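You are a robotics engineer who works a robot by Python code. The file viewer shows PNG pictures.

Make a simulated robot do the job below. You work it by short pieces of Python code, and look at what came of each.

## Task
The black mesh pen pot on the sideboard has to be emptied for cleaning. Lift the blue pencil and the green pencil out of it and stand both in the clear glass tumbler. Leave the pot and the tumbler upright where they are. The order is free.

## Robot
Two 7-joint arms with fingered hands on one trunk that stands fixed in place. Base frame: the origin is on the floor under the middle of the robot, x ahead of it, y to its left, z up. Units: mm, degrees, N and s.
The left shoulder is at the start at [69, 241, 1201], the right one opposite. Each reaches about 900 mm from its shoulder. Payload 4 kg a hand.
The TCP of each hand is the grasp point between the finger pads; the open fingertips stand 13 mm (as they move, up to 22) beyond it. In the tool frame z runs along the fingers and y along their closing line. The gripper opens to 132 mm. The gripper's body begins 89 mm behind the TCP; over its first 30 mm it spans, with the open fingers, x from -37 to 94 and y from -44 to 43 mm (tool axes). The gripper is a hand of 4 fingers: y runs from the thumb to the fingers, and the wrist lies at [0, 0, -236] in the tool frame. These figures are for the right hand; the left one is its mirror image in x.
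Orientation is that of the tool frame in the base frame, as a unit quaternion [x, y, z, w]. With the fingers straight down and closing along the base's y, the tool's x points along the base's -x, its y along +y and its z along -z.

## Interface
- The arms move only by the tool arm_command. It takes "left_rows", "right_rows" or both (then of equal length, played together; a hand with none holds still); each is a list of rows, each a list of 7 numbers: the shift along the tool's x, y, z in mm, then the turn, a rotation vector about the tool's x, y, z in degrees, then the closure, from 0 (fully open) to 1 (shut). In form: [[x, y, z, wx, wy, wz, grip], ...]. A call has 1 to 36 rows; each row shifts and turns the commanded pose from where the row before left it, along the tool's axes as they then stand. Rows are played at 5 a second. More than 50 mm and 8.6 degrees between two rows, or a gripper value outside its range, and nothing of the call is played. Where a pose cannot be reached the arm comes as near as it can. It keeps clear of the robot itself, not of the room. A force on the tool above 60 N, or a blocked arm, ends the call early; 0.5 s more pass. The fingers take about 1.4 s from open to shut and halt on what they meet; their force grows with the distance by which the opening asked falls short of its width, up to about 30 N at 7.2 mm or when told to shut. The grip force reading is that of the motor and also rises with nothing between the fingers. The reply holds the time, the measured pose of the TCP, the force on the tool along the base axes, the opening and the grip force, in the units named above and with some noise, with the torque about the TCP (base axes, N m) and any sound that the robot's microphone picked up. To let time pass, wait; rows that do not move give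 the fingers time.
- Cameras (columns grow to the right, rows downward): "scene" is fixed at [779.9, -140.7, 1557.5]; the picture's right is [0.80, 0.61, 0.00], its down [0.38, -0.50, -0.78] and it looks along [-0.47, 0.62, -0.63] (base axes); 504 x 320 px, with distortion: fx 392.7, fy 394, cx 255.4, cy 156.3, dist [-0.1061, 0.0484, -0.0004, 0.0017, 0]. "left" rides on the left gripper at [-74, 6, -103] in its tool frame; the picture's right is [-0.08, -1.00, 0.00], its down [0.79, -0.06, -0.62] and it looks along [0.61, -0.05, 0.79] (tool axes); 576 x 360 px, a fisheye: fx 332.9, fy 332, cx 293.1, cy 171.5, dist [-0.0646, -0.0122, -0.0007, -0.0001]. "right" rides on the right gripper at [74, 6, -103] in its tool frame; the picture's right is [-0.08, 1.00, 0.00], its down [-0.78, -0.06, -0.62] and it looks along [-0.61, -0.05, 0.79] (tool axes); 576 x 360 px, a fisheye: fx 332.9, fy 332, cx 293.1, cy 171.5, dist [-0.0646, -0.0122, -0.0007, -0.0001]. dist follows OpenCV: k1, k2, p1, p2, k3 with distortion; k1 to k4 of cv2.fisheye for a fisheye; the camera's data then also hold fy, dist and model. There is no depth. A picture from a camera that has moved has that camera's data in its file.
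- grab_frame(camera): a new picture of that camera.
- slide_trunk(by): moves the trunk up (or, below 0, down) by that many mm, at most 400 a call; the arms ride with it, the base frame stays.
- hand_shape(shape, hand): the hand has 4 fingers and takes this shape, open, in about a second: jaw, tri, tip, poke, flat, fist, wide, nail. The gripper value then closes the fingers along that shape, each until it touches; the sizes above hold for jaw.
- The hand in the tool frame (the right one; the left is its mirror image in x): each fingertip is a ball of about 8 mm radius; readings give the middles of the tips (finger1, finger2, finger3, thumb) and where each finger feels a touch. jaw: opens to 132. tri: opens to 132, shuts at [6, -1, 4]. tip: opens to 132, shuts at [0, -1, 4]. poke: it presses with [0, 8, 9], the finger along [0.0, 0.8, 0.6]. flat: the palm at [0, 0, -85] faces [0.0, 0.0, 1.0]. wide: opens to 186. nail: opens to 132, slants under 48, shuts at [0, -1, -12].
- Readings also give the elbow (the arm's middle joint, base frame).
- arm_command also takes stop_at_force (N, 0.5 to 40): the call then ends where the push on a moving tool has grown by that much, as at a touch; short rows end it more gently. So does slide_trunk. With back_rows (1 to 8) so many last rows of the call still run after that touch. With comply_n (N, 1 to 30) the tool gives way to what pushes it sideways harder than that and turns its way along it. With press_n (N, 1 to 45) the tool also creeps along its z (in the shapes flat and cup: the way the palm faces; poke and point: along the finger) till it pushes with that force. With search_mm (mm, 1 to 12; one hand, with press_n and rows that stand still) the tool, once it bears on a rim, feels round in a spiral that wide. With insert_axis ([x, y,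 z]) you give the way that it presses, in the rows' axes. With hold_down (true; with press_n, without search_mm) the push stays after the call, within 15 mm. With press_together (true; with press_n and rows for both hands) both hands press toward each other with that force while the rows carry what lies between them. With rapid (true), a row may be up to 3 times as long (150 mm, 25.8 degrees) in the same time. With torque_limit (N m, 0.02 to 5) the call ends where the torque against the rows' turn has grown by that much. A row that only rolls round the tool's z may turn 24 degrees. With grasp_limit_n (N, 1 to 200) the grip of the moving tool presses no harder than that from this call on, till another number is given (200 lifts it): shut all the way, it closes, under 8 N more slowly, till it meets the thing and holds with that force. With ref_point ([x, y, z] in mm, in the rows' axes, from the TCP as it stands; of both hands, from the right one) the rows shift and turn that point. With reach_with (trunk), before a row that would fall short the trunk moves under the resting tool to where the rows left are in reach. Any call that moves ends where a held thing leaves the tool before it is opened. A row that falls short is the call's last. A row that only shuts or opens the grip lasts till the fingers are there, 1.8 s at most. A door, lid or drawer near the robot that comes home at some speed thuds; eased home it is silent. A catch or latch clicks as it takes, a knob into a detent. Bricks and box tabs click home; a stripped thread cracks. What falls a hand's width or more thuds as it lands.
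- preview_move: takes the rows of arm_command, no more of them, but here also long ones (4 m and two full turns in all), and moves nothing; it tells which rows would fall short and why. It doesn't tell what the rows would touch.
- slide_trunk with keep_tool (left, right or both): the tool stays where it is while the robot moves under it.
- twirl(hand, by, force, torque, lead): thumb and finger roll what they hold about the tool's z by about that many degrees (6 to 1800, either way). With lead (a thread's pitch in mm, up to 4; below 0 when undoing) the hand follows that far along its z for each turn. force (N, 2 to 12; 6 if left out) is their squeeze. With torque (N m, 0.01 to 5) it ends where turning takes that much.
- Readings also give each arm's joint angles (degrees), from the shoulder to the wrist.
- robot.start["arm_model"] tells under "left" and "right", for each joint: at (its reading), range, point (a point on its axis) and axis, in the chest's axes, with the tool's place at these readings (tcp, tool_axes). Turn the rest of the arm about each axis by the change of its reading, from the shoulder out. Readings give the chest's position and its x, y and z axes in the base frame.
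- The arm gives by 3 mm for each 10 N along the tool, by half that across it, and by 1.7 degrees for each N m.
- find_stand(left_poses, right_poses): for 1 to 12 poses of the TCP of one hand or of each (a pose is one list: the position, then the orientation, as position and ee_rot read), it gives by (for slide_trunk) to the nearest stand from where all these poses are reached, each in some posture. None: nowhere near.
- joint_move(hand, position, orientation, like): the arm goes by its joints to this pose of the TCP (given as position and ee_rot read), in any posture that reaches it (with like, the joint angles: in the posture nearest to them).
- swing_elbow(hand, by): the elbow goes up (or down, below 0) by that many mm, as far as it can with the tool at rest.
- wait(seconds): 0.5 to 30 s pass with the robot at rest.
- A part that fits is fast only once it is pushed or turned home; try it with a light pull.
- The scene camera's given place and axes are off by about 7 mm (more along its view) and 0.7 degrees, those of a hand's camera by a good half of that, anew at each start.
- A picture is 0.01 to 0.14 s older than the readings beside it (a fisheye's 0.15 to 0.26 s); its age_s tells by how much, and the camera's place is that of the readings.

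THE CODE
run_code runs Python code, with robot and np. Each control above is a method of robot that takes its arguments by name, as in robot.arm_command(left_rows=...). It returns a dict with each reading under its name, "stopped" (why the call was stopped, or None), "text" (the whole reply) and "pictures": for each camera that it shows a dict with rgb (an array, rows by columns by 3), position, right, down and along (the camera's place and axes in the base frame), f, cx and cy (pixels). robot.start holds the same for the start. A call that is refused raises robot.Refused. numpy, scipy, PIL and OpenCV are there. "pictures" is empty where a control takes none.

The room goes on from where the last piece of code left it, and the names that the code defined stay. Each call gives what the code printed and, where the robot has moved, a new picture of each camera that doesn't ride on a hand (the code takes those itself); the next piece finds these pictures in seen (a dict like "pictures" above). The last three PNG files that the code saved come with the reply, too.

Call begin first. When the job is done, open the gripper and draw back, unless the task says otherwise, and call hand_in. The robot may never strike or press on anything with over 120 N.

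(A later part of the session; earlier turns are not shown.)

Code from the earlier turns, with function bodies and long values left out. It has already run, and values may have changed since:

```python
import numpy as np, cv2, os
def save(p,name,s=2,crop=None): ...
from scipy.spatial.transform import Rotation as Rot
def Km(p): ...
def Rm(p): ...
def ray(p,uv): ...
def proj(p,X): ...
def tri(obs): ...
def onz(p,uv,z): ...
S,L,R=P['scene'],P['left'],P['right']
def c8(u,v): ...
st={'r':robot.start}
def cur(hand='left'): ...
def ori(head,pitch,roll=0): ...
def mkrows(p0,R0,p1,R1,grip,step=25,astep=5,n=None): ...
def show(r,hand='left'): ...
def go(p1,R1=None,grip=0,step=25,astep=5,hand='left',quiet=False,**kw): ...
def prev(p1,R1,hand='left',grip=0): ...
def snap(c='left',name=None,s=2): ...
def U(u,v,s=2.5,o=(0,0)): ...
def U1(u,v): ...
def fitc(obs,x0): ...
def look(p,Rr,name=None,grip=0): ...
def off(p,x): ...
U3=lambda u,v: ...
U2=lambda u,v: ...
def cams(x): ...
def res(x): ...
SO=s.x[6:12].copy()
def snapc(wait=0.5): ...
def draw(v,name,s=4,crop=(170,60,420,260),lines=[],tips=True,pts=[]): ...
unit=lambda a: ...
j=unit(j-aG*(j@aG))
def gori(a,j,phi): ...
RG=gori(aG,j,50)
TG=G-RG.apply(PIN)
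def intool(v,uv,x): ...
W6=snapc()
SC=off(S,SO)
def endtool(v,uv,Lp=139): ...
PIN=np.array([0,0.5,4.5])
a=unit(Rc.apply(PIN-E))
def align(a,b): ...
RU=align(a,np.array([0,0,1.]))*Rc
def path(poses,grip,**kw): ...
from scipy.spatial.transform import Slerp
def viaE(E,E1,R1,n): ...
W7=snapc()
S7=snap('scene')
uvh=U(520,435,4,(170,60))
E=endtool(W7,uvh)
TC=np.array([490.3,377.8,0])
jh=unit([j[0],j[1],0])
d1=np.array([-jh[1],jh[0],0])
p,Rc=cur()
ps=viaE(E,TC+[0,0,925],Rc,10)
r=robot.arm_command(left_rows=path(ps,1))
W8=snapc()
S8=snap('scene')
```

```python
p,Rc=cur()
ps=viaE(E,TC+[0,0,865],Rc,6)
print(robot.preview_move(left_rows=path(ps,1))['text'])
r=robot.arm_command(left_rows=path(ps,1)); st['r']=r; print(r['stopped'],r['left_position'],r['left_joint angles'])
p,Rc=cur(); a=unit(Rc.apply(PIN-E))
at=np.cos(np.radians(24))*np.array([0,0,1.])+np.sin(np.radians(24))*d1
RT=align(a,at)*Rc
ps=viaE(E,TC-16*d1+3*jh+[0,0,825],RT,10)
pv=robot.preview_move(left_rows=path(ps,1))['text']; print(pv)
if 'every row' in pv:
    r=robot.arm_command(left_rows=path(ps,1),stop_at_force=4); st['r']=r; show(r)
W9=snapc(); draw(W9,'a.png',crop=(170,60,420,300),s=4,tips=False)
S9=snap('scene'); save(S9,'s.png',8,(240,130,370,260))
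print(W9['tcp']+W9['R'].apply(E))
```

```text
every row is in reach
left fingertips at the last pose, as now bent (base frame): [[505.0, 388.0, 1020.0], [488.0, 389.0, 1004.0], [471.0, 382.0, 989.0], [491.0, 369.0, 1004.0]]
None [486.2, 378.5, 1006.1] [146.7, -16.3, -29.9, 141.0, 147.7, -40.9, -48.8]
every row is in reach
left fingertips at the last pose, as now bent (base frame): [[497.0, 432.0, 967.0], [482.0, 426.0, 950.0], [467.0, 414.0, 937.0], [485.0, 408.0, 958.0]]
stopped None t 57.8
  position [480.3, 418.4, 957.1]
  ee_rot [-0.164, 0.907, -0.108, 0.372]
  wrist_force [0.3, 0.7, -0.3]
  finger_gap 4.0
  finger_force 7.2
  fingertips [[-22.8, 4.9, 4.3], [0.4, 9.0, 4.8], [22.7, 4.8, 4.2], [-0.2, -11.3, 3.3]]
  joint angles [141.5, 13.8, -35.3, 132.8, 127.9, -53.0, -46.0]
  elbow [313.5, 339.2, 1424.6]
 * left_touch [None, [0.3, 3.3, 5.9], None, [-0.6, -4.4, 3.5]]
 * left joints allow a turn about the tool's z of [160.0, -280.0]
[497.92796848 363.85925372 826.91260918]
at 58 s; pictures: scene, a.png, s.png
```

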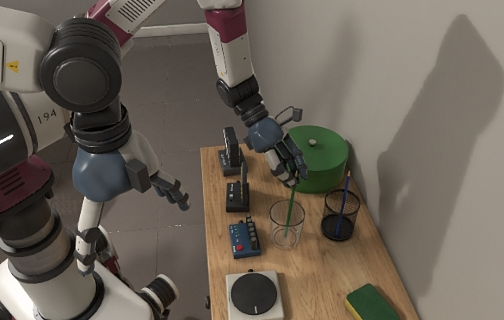

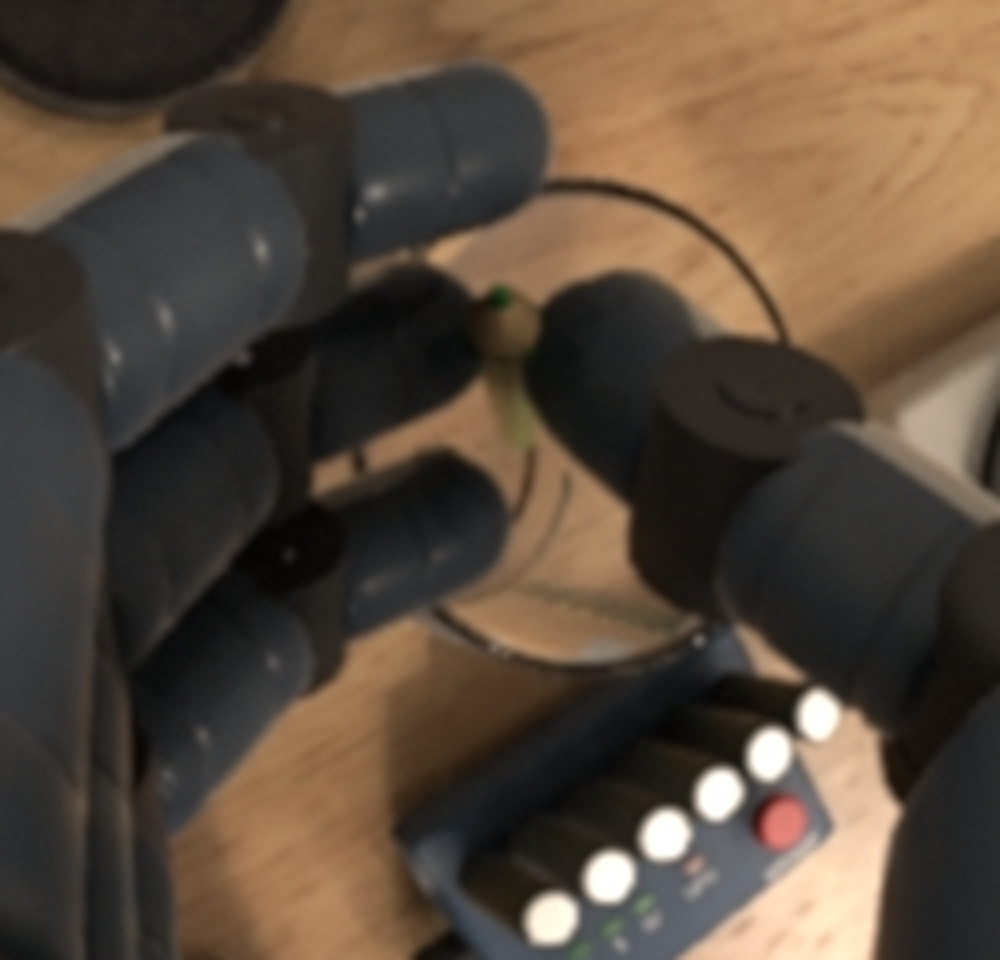

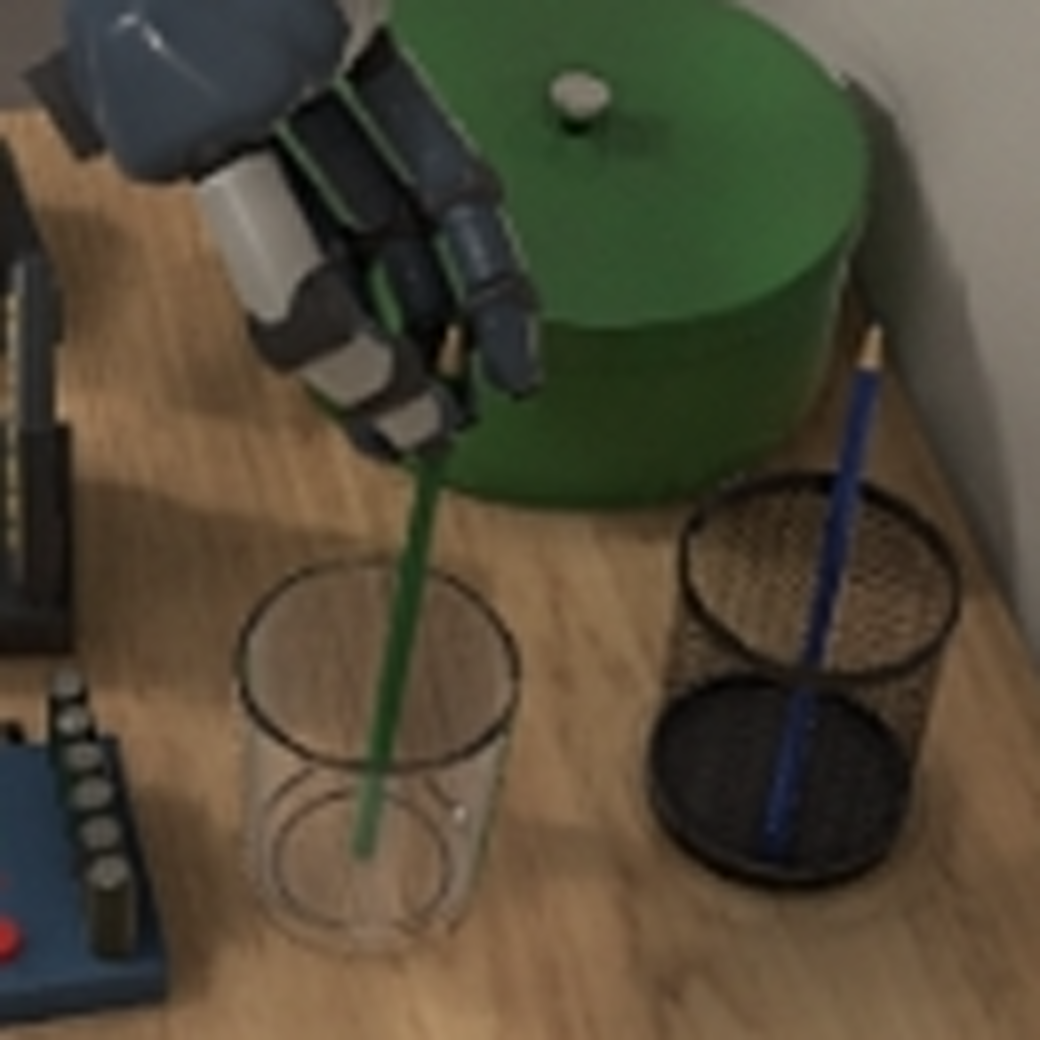

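```python
p,Rc=cur()
r=go(p+[0,0,-25],Rc,grip=1,step=1.5,stop_at_force=1.5)
W10=snapc(); show(st['r']); draw(W10,'a.png',crop=(170,60,420,300),s=4,tips=False)
S9=snap('scene'); save(S9,'s.png',8,(240,130,370,260))
print(W10['tcp']+W10['R'].apply(E))
```

```text
stopped stopped in row 12 (left hand): the force on the tool changed by as much as was asked; the commanded pose now lies on the row's line, as far along as the tool got t 61.1
  position [480.1, 419.8, 942.9]
  ee_rot [-0.164, 0.907, -0.108, 0.372]
  wrist_force [-1.4, 0.7, 0.9]
  finger_gap 4.1
  finger_force 6.8
  fingertips [[-22.8, 4.9, 4.3], [0.4, 9.0, 4.8], [22.7, 4.8, 4.2], [-0.2, -11.3, 3.3]]
  joint angles [138.9, 14.8, -34.4, 131.9, 129.5, -54.2, -47.5]
  elbow [319.3, 343.8, 1413.0]
 * left_touch [None, [0.2, 3.4, 5.0], None, [-1.1, -4.0, 3.5]]
 * left joints allow a turn about the tool's z of [160.0, -280.0]
 * stopped in row 12 (left hand) the force on the tool changed by as much as was asked; the commanded pose now lies on the row's line, as far along as the tool got
stopped None t 61.7
  position [480.1, 419.8, 942.9]
  ee_rot [-0.164, 0.907, -0.108, 0.372]
  wrist_force [0.4, 0.8, 1.7]
  finger_gap 4.1
  finger_force 7.3
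  fingertips [[-22.8, 4.9, 4.3], [0.4, 9.0, 4.8], [22.7, 4.8, 4.2], [-0.2, -11.3, 3.3]]
  joint angles [138.9, 14.8, -34.4, 131.9, 129.5, -54.2, -47.5]
  elbow [319.3, 343.8, 1413.0]
 * left_mean force [0.02, 0.22, 0.94]
 * left_touch [None, [-0.1, 3.5, 4.5], None, [-0.4, -4.6, 3.1]]
 * right_mean force [-0.04, 0.4, -0.1]
[497.62796848 365.25925372 812.61260918]
at 62 s; pictures: scene, a.png, s.png
```

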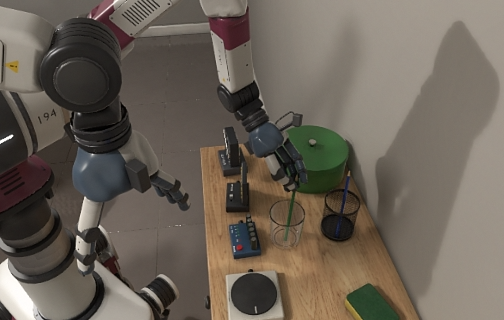

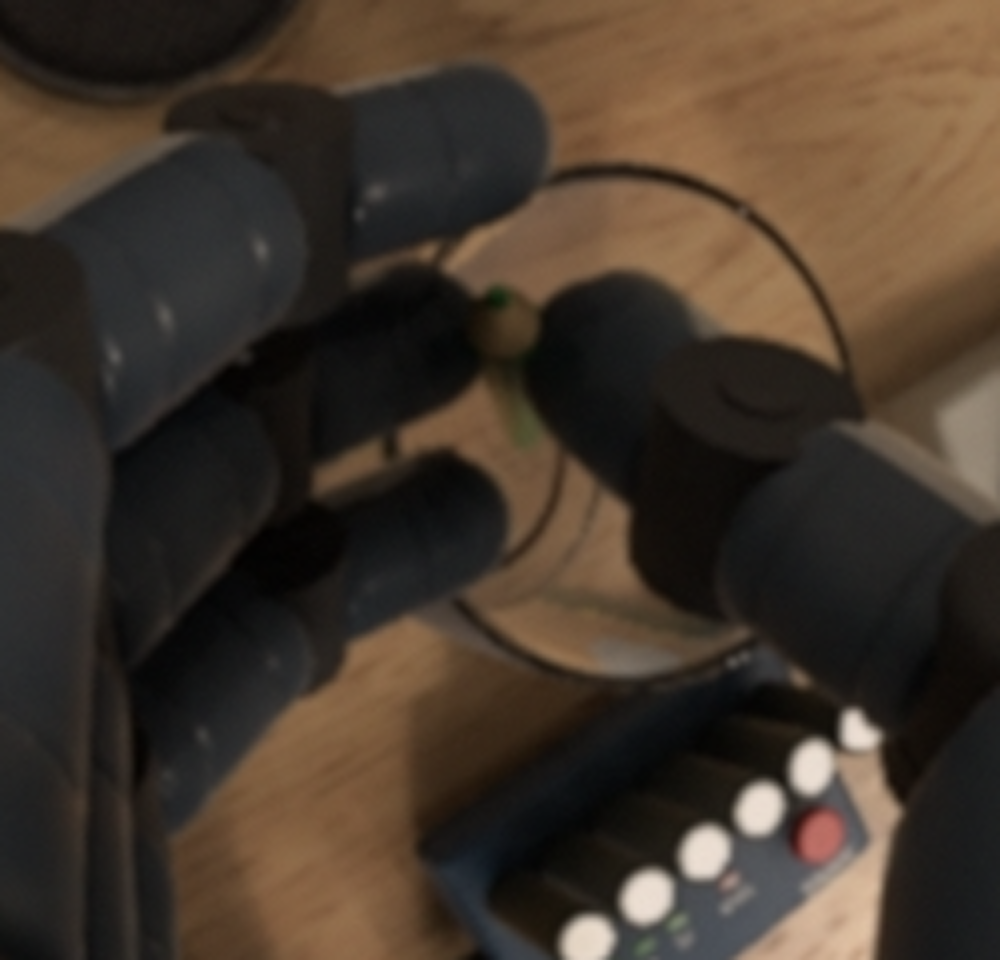

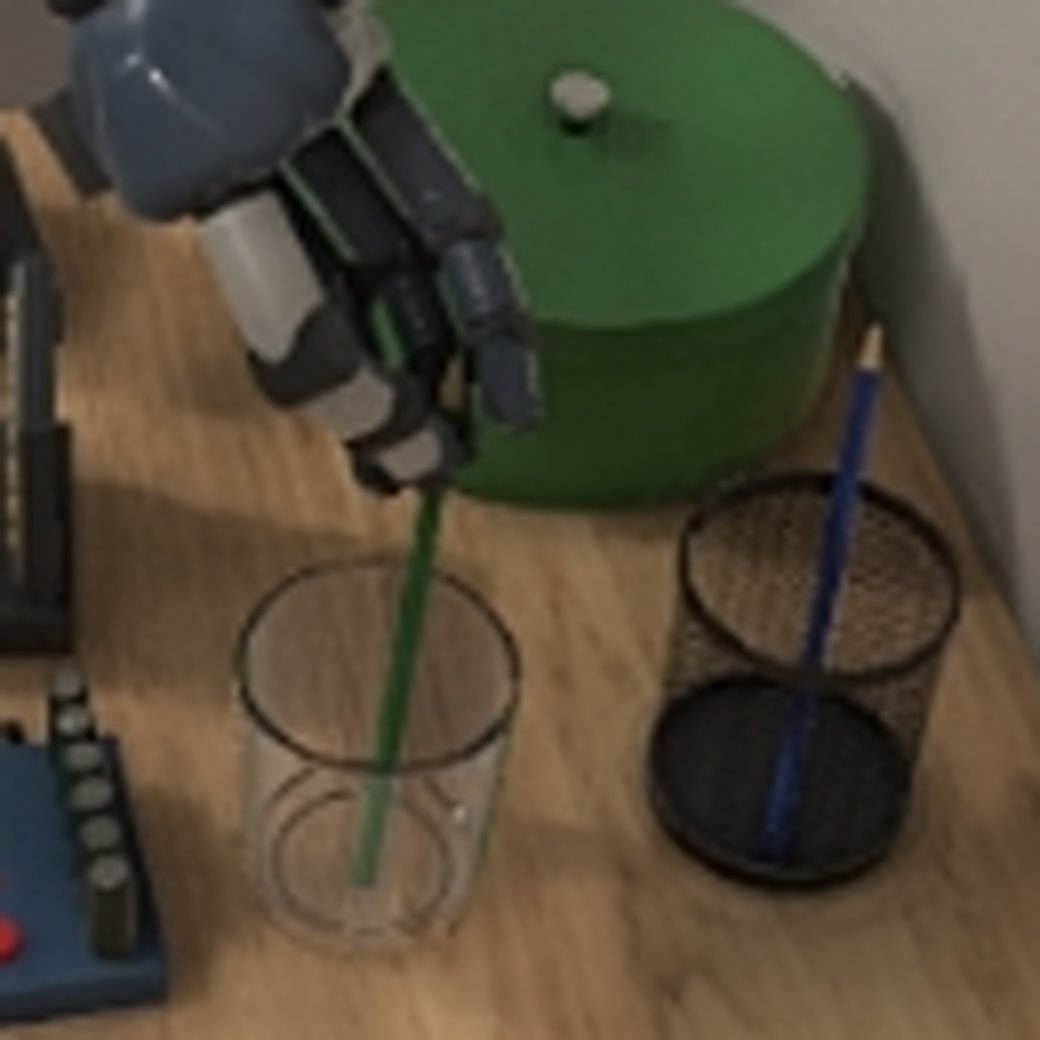

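```python
r=robot.arm_command(left_rows=[[0,0,0,0,0,0,g] for g in [0.92,0.88,0.84,0.80,0.76,0.72,0.68,0.64,0.60,0.60]]); st['r']=r; show(r)
W11=snapc(); draw(W11,'a.png',crop=(170,60,420,300),s=4,tips=False)
S9=snap('scene'); save(S9,'s.png',8,(240,130,370,260))
```

```text
stopped None t 65.8
  position [480.3, 419.7, 942.6]
  ee_rot [-0.164, 0.907, -0.108, 0.372]
  wrist_force [-1.0, 0.4, 0.1]
  finger_gap 50.3
  finger_force 0.2
  fingertips [[-22.8, 34.3, 5.3], [-0.2, 34.1, 5.4], [22.6, 34.1, 5.3], [-0.1, -34.5, 4.0]]
  joint angles [138.9, 14.8, -34.4, 131.8, 129.5, -54.2, -47.5]
  elbow [319.3, 343.8, 1413.0]
 * left_mean force [0.02, 0.05, 0.17]
 * right_mean force [-0.03, 0.08, -0.01]
 * left joints allow a turn about the tool's z of [160.0, -280.0]
at 66 s; pictures: scene, a.png, s.png
```

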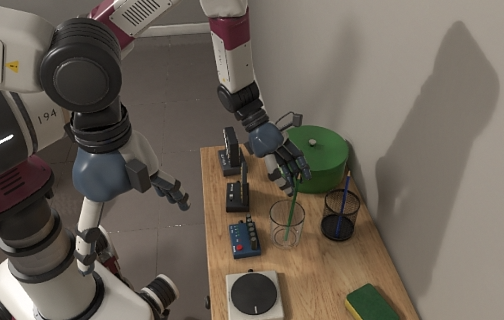

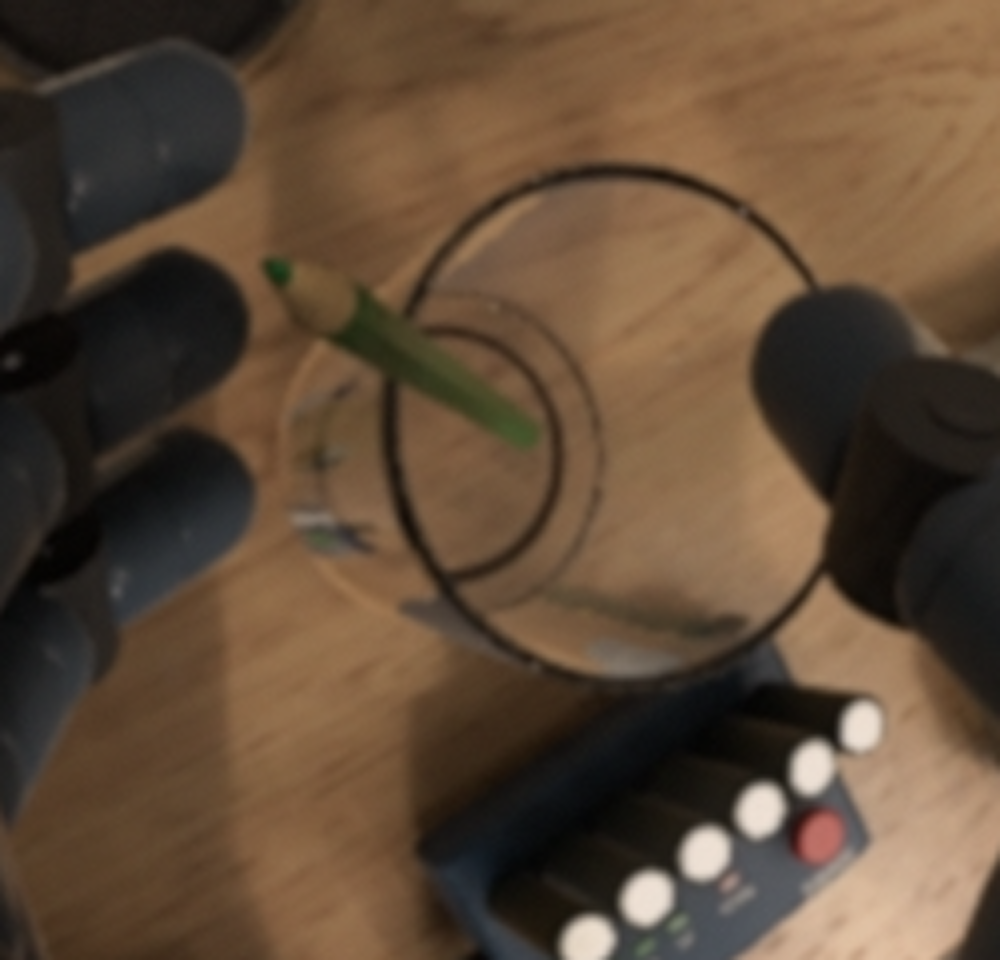

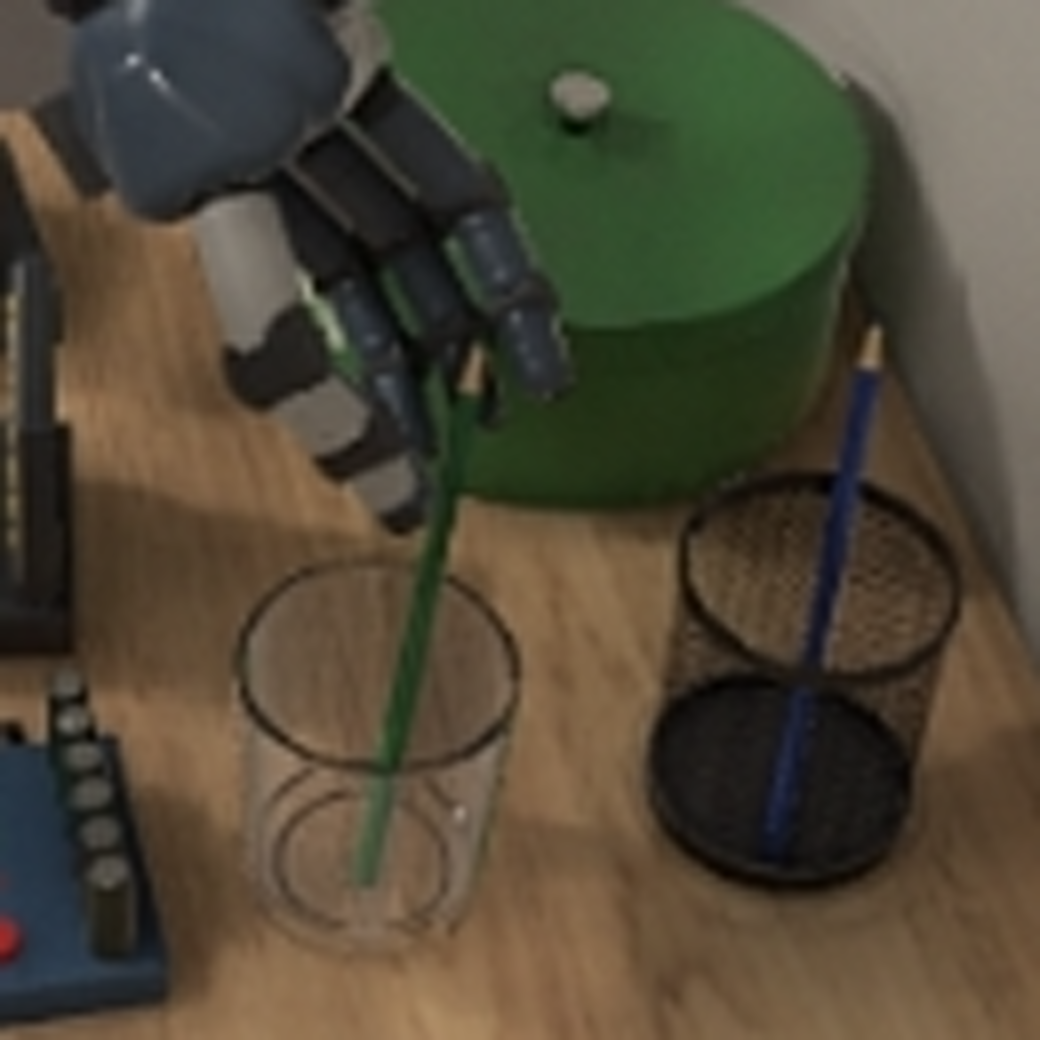

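```python
g=0.6
r=robot.arm_command(left_rows=[[0,6,0,0,0,0,g],[0,6,0,0,0,0,g]]+[[-3,0,-10,0,0,0,g]]*7); st['r']=r; print(r['stopped'],r['left_position'])
r=go([510,470,1040],ori(15,42),grip=0.4,step=15,astep=4,quiet=True); print(r['stopped'],r['left_position'])
B1=snapc(); draw(B1,'a.png',crop=(170,40,420,330),s=4,tips=False)
r=go(TG-RG.apply([0,0,75])+[0,0,10],RG,grip=.4,step=15,astep=4,quiet=True); print(r['stopped'],r['left_position'])
B2=snapc(); draw(B2,'b.png',crop=(220,10,370,160),s=6,tips=False)
S10=snap('scene'); save(S10,'s.png',8,(240,130,370,260))
```

```text
None [442.7, 443.9, 1001.8]
None [510.3, 468.7, 1038.1]
None [498.0, 540.5, 985.0]
at 73 s; pictures: scene, a.png, b.png, s.png
```

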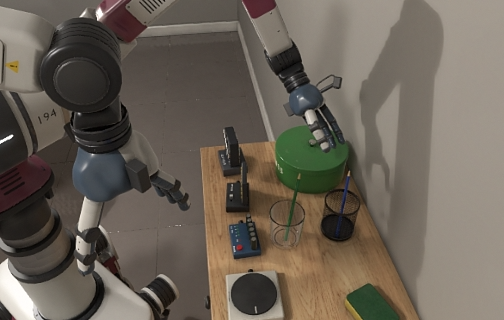

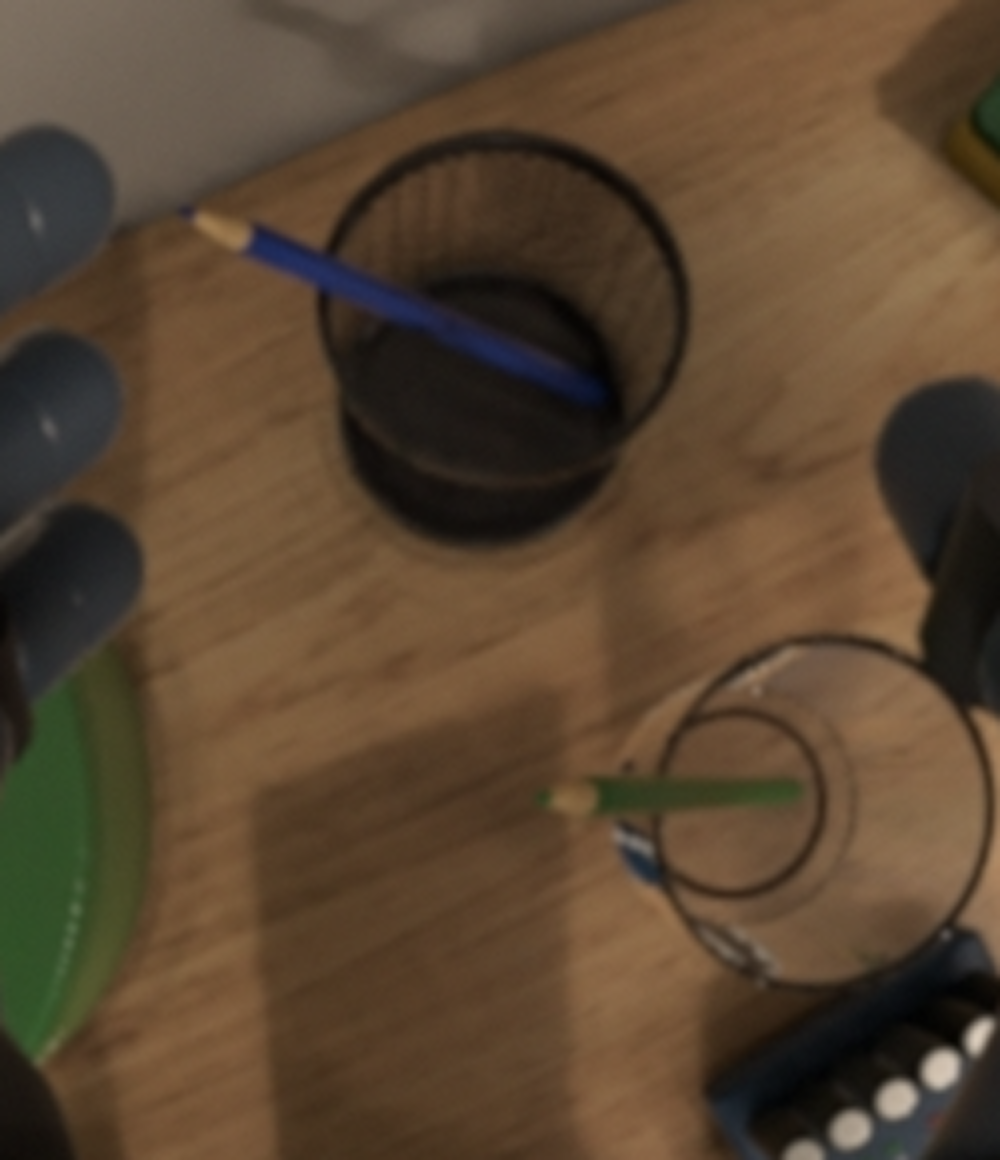

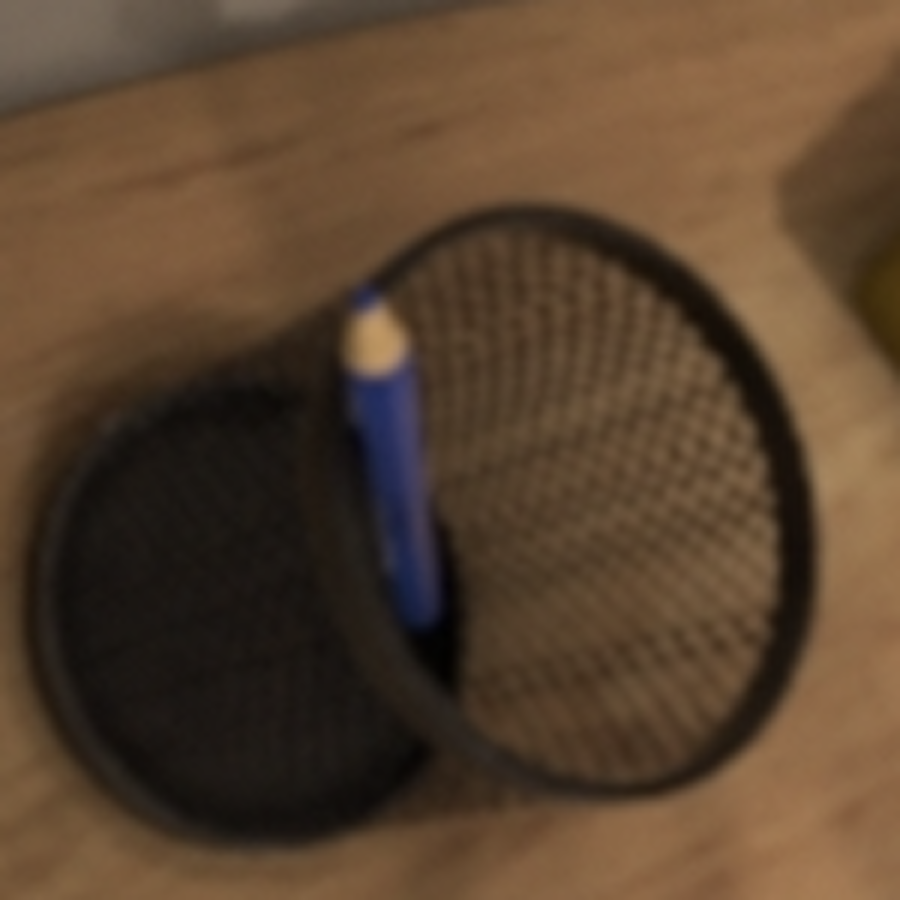

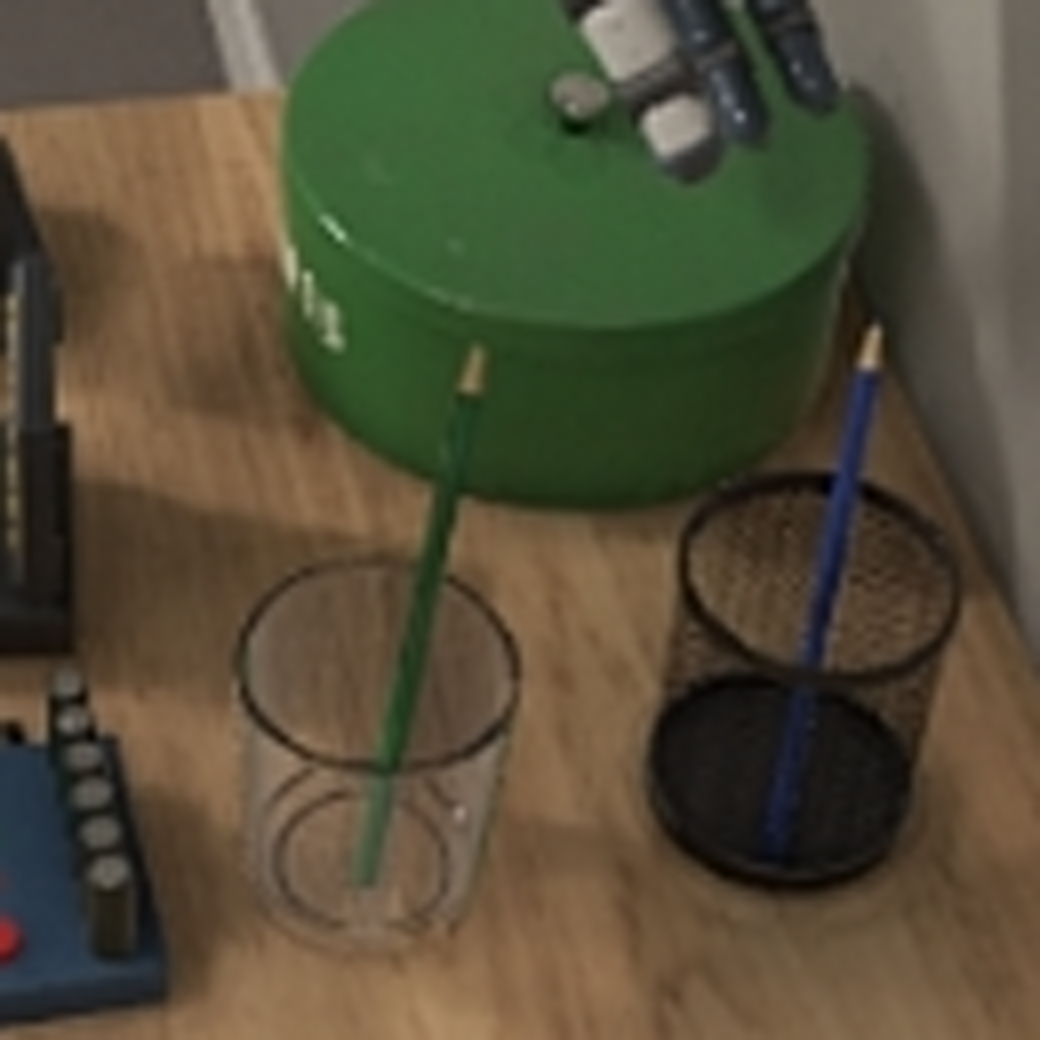

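```python
Ua=lambda u,v:U(u,v,4,(170,40)); Ub=lambda u,v:U(u,v,6,(220,10)); Us=lambda u,v:U(u,v,8,(240,130))
bc,e=tri([(B1,Ua(247,238)),(B2,Ub(378,348)),(SC,Us(869,368))]); print('collar',bc,e)
bt,e=tri([(B1,Ua(178,211)),(B2,Ub(365,288))]); print('tip',bt,e)
bb,e=tri([(B1,Ua(603,396)),(B2,Ub(422,612)),(SC,Us(773,852))]); print('bottom',bb,e,np.linalg.norm(bc-bb))
gc2,e=tri([(B1,Ua(585,797)),(W11,U(335,305,4,(170,60))),(SC,Us(470,392))]); print('green collar',gc2,e)
gb2,e=tri([(B1,Ua(797,792)),(W11,U(525,435,4,(170,60))),(SC,Us(363,882))]); print('green foot',gb2,e,np.linalg.norm(gc2-gb2))
aB=unit(bc-bb); print(aB,np.degrees(np.arccos(aB[2])))
# closing axis a few degrees less rolled, as the pinch turned the green pencil by 5 deg
RB=gori(aB,j,50)*Rot.from_rotvec(np.radians(-3)*np.array([-np.sin(np.radians(50)),0,np.cos(np.radians(50))]))
print(gori(aB,j,50).as_matrix().T.round(2)); print(RB.as_matrix().T.round(2)); print('axis in tool',RB.inv().apply(aB))
```

```text
collar [560.  530.2 928.4] [0.7, 1.0, 1.1]
tip [557.3 540.8 942.3] [0.3, 0.3]
bottom [588.5 449.4 807.4] [1.3, 1.0, 0.5] 148.26290837562848
green collar [479.  437.6 943.4] [0.8, 0.6, 1.2]
green foot [498.2 364.6 812.5] [0.5, 0.7, 0.4] 151.10410318717356
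[-0.1922261   0.54497784  0.81611781] 35.301961247163554
[[-0.61 -0.55 -0.56]
 [-0.19  0.79 -0.58]
 [ 0.77 -0.25 -0.59]]
[[-0.61 -0.58 -0.54]
 [-0.18  0.77 -0.62]
 [ 0.77 -0.28 -0.57]]
axis in tool [-0.64190669 -0.05233596 -0.76499461]
at 73 s; pictures: none, as the robot has not moved
```

```python
RB=gori(aB,j,52)*Rot.from_rotvec(np.radians(4)*np.array([-np.sin(np.radians(52)),0,np.cos(np.radians(52))]))
print('axis in tool',RB.inv().apply(aB))
GB=bc-11*aB; TB=GB-RB.apply([0,0.5,4.5])+2.0*j; print(GB,TB)
for n,t in dict(cam=(-74,6,-103),wrist=(0,0,-236),idx=(-23,23,5),ring=(23,23,5),ringshut=(23,5,4),thumb=(0,-24,4),ringDIP=(23,38,-17),ringPIP=(23,49,-47),body=(37,44,-89)).items():
    q=TB+RB.apply(t); print(n,q.round(0),'wall',round((1195-q[0]-q[1])/1.414),'tin r',round(np.hypot(q[0]-407,q[1]-626)),'rim',round(np.hypot(np.hypot(q[0]-575.7,q[1]-479.3)-40,q[2]-892.6),1))
r=go(TB-RB.apply([0,0,70]),RB,grip=.78,step=10,quiet=True); print(r['stopped'])
r=go(TB-RB.apply([0,0,18]),RB,grip=.78,step=6,stop_at_force=4)
B3=snapc(); draw(B3,'a.png',crop=(220,60,370,210),s=6,tips=False,pts=[GB,bc,bt,bb])
save(snap('scene'),'s.png',8,(290,130,390,250))
```

```text
axis in tool [-0.61416175  0.06975647 -0.7860912 ]
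[562.11448705 524.20524373 919.4227041 ] [560.85616832 525.27260021 922.61037876]
cam [ 532.  591. 1028.] wall 51 tin r 130 rim 156.7
wrist [ 388.  577. 1074.] wall 163 tin r 52 rim 250.2
idx [575. 555. 920.] wall 46 tin r 182 rim 45.3
ring [545. 532. 895.] wall 84 tin r 167 rim 20.7
ringshut [548. 517. 904.] wall 92 tin r 178 rim 13.6
thumb [569. 504. 932.] wall 86 tin r 202 rim 42.2
ringDIP [526. 549. 901.] wall 85 tin r 142 rim 46.4
ringPIP [501. 565. 915.] wall 91 tin r 113 rim 76.3
body [463. 563. 936.] wall 120 tin r 84 rim 109.5
None
stopped None t 76.6
  position [546.1, 529.6, 935.5]
  ee_rot [-0.206, 0.884, -0.207, 0.365]
  wrist_force [-0.2, -0.6, -0.1]
  finger_gap 28.8
  finger_force 0.1
  fingertips [[-23.2, 21.9, 4.4], [-0.1, 23.3, 4.7], [22.6, 22.1, 6.0], [-0.5, -23.6, 2.9]]
  joint angles [136.6, 34.7, -34.0, 100.4, 96.8, -48.1, -15.6]
  elbow [286.2, 450.4, 1362.3]
 * left joints allow a turn about the tool's z of [160.0, -180.0]
at 77 s; pictures: scene, a.png, s.png
```

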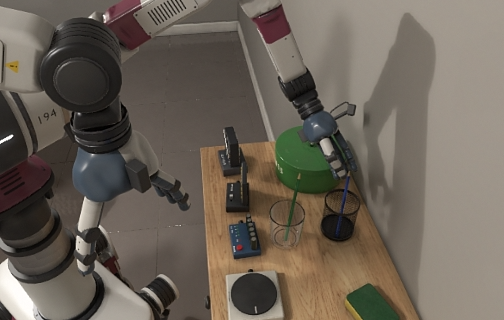

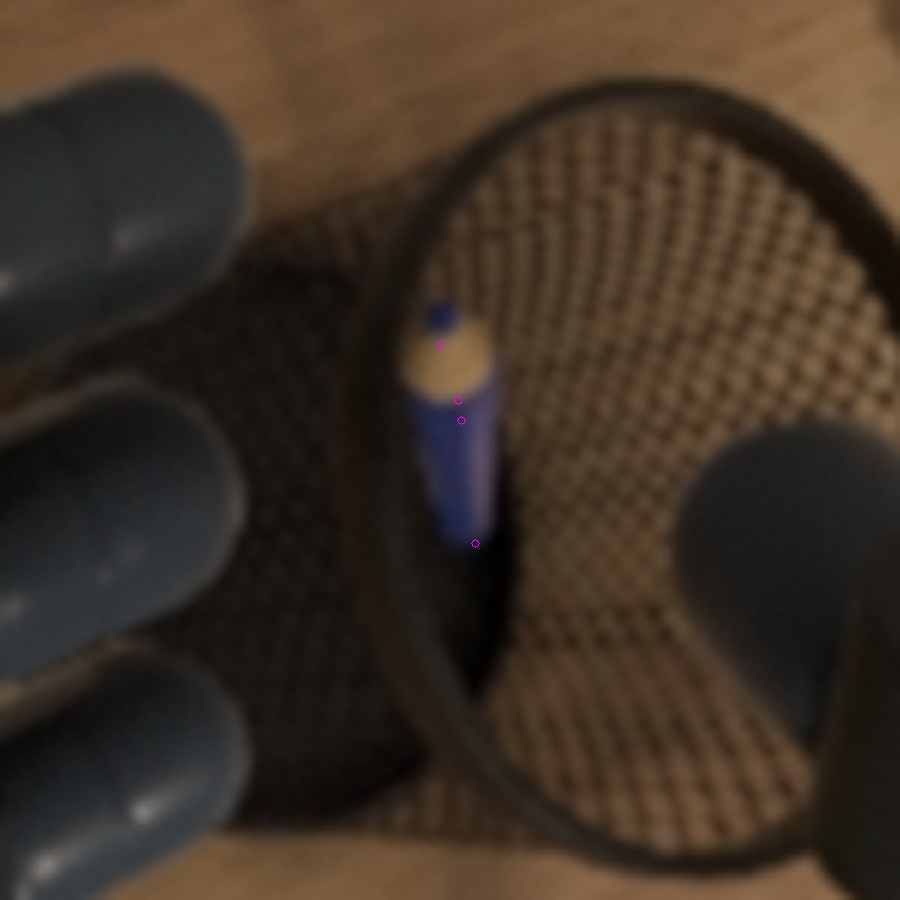

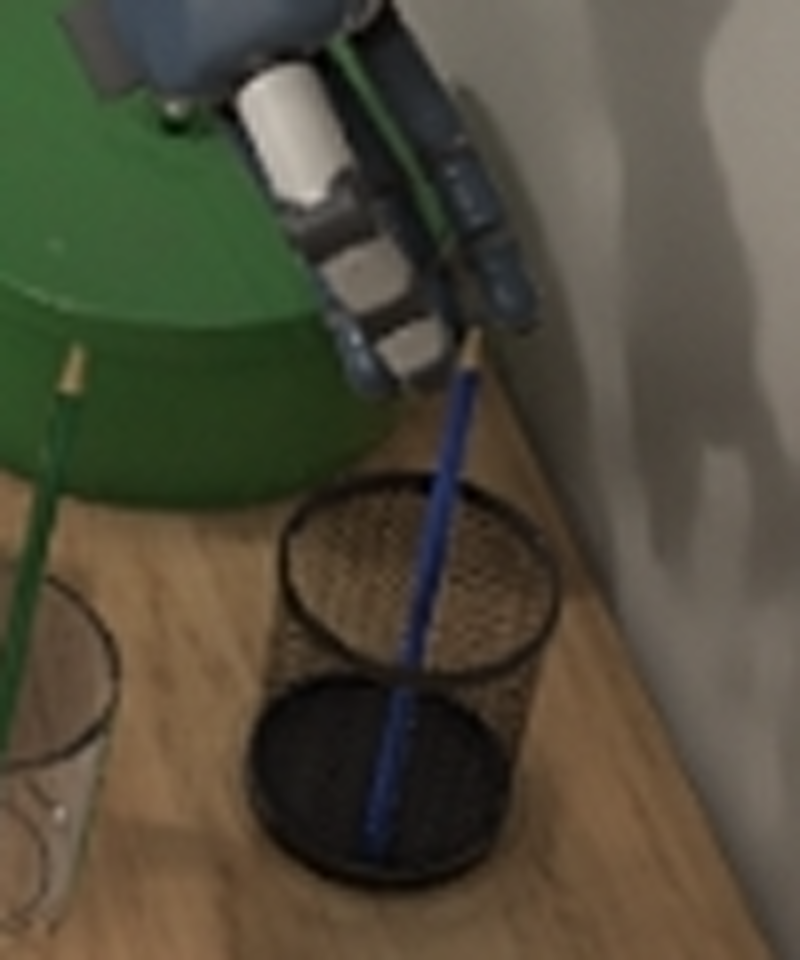

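```python
r=robot.arm_command(left_rows=[[-0.4,-0.2,6,0,0,0,.78]]*2+[[-0.4,-0.2,5.5,0,0,0,.78]],stop_at_force=4); st['r']=r; print(r['stopped'],r['left_position'])
r=robot.arm_command(left_rows=[[0,0,0,0,0,0,.86]]*2); st['r']=r; show(r)
B4=snapc(); draw(B4,'a.png',crop=(220,60,370,210),s=6,tips=False)
save(snap('scene'),'s.png',8,(290,130,390,250))
```

```text
None [560.5, 525.7, 925.9]
stopped None t 79.3
  position [560.2, 525.8, 925.9]
  ee_rot [-0.205, 0.883, -0.207, 0.368]
  wrist_force [-0.2, 0.6, -0.3]
  finger_gap 19.1
  finger_force 0.0
  fingertips [[-22.8, 17.0, 4.6], [-0.4, 17.2, 5.3], [22.7, 16.8, 4.6], [0.1, -18.6, 3.0]]
  joint angles [134.1, 34.9, -31.2, 98.2, 97.7, -46.9, -15.3]
  elbow [292.8, 450.0, 1355.7]
 * left_mean force [0.0, 0.29, -0.02]
 * right_mean force [-0.08, 0.11, -0.06]
 * left joints allow a turn about the tool's z of [200.0, -180.0]
at 80 s; pictures: scene, a.png, s.png
```

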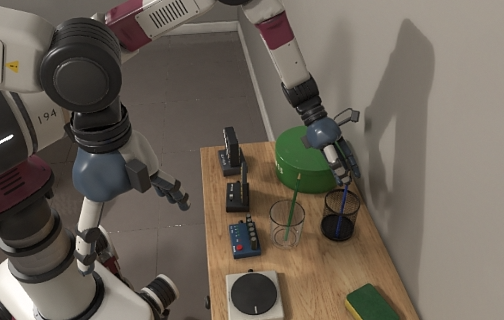

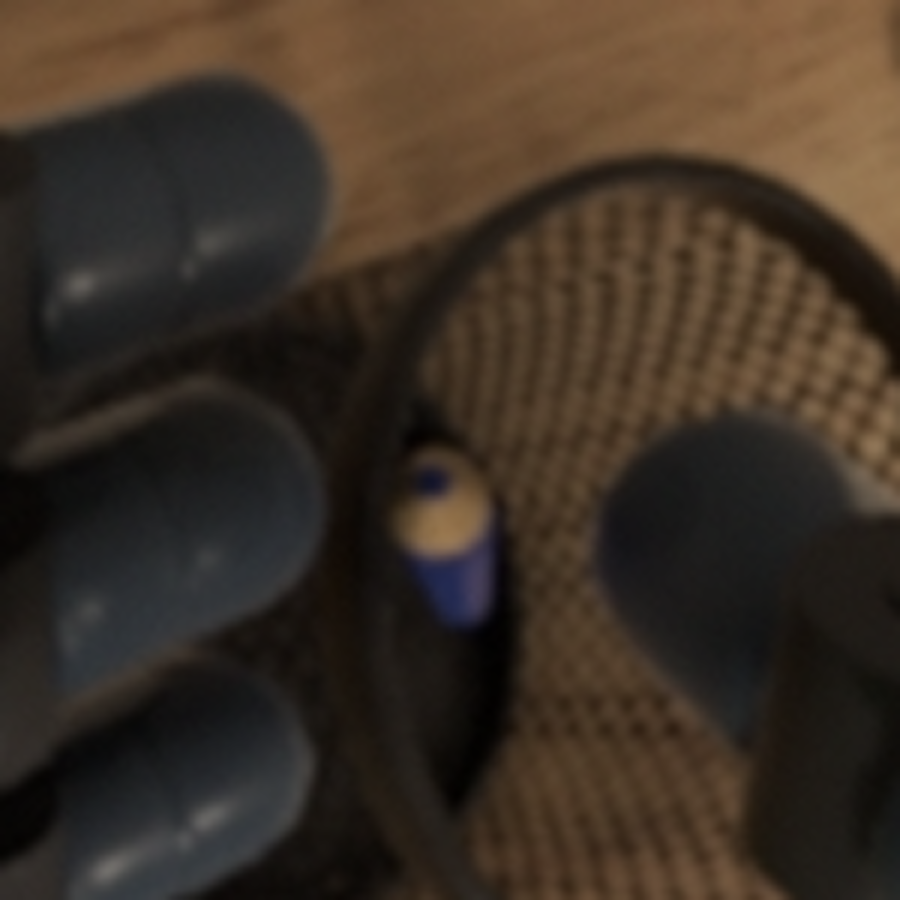

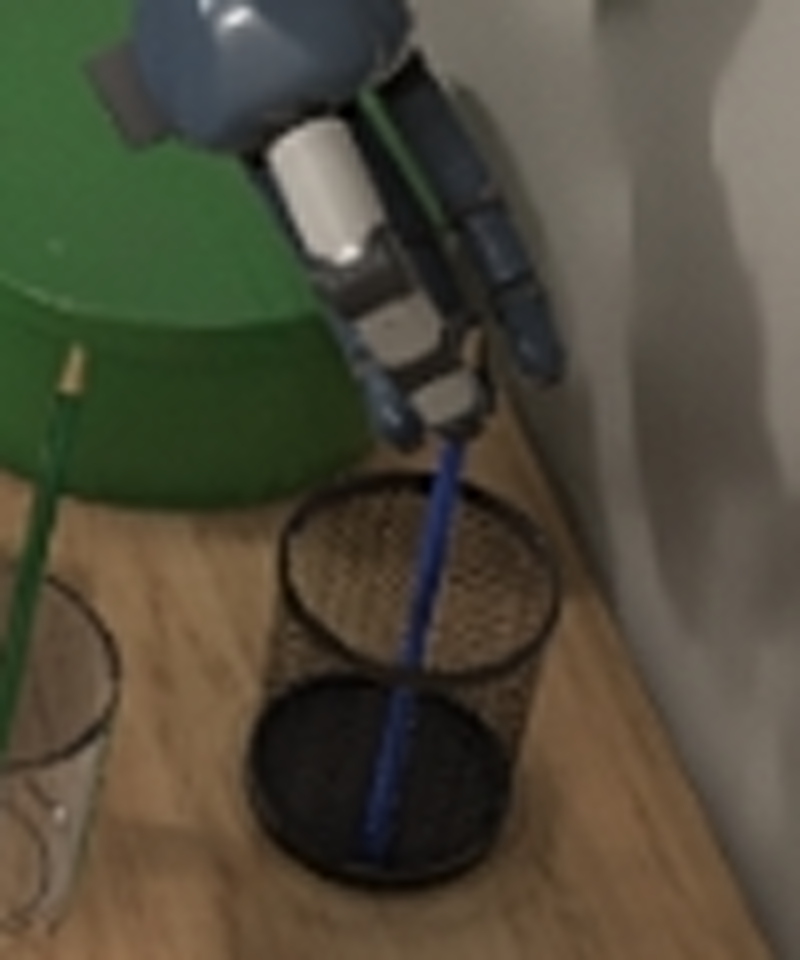

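```python
r=robot.arm_command(left_rows=[[1.4,0,1.5,0,0,0,.86],[0,0,0,0,0,0,.86]]); st['r']=r; print(r['left_position'])
r=robot.arm_command(left_rows=[[0,0,0,0,0,0,1.0]]*3,grasp_limit_n=7); st['r']=r; show(r)
B5=snapc(); draw(B5,'a.png',crop=(220,60,370,210),s=6,tips=False)
save(snap('scene'),'s.png',8,(290,130,390,250))
```

```text
[562.4, 526.6, 923.8]
stopped None t 82.1
  position [562.3, 526.7, 923.7]
  ee_rot [-0.205, 0.883, -0.207, 0.368]
  wrist_force [-0.1, -0.1, 0.2]
  finger_gap 1.5
  finger_force 7.6
  fingertips [[-22.7, 4.2, 3.8], [-0.2, 10.3, 5.7], [22.9, 5.5, 3.8], [0.0, -11.8, 3.2]]
  joint angles [133.9, 35.0, -31.0, 98.1, 97.9, -46.8, -15.5]
  elbow [295.1, 452.2, 1352.9]
 * left_mean force [-0.04, 0.14, 0.02]
 * left_touch [None, [-0.6, 4.1, 5.3], None, [-1.6, -3.7, 3.9]]
 * right_mean force [0.01, -0.1, -0.02]
 * left joints allow a turn about the tool's z of [200.0, -180.0]
at 83 s; pictures: scene, a.png, s.png
```

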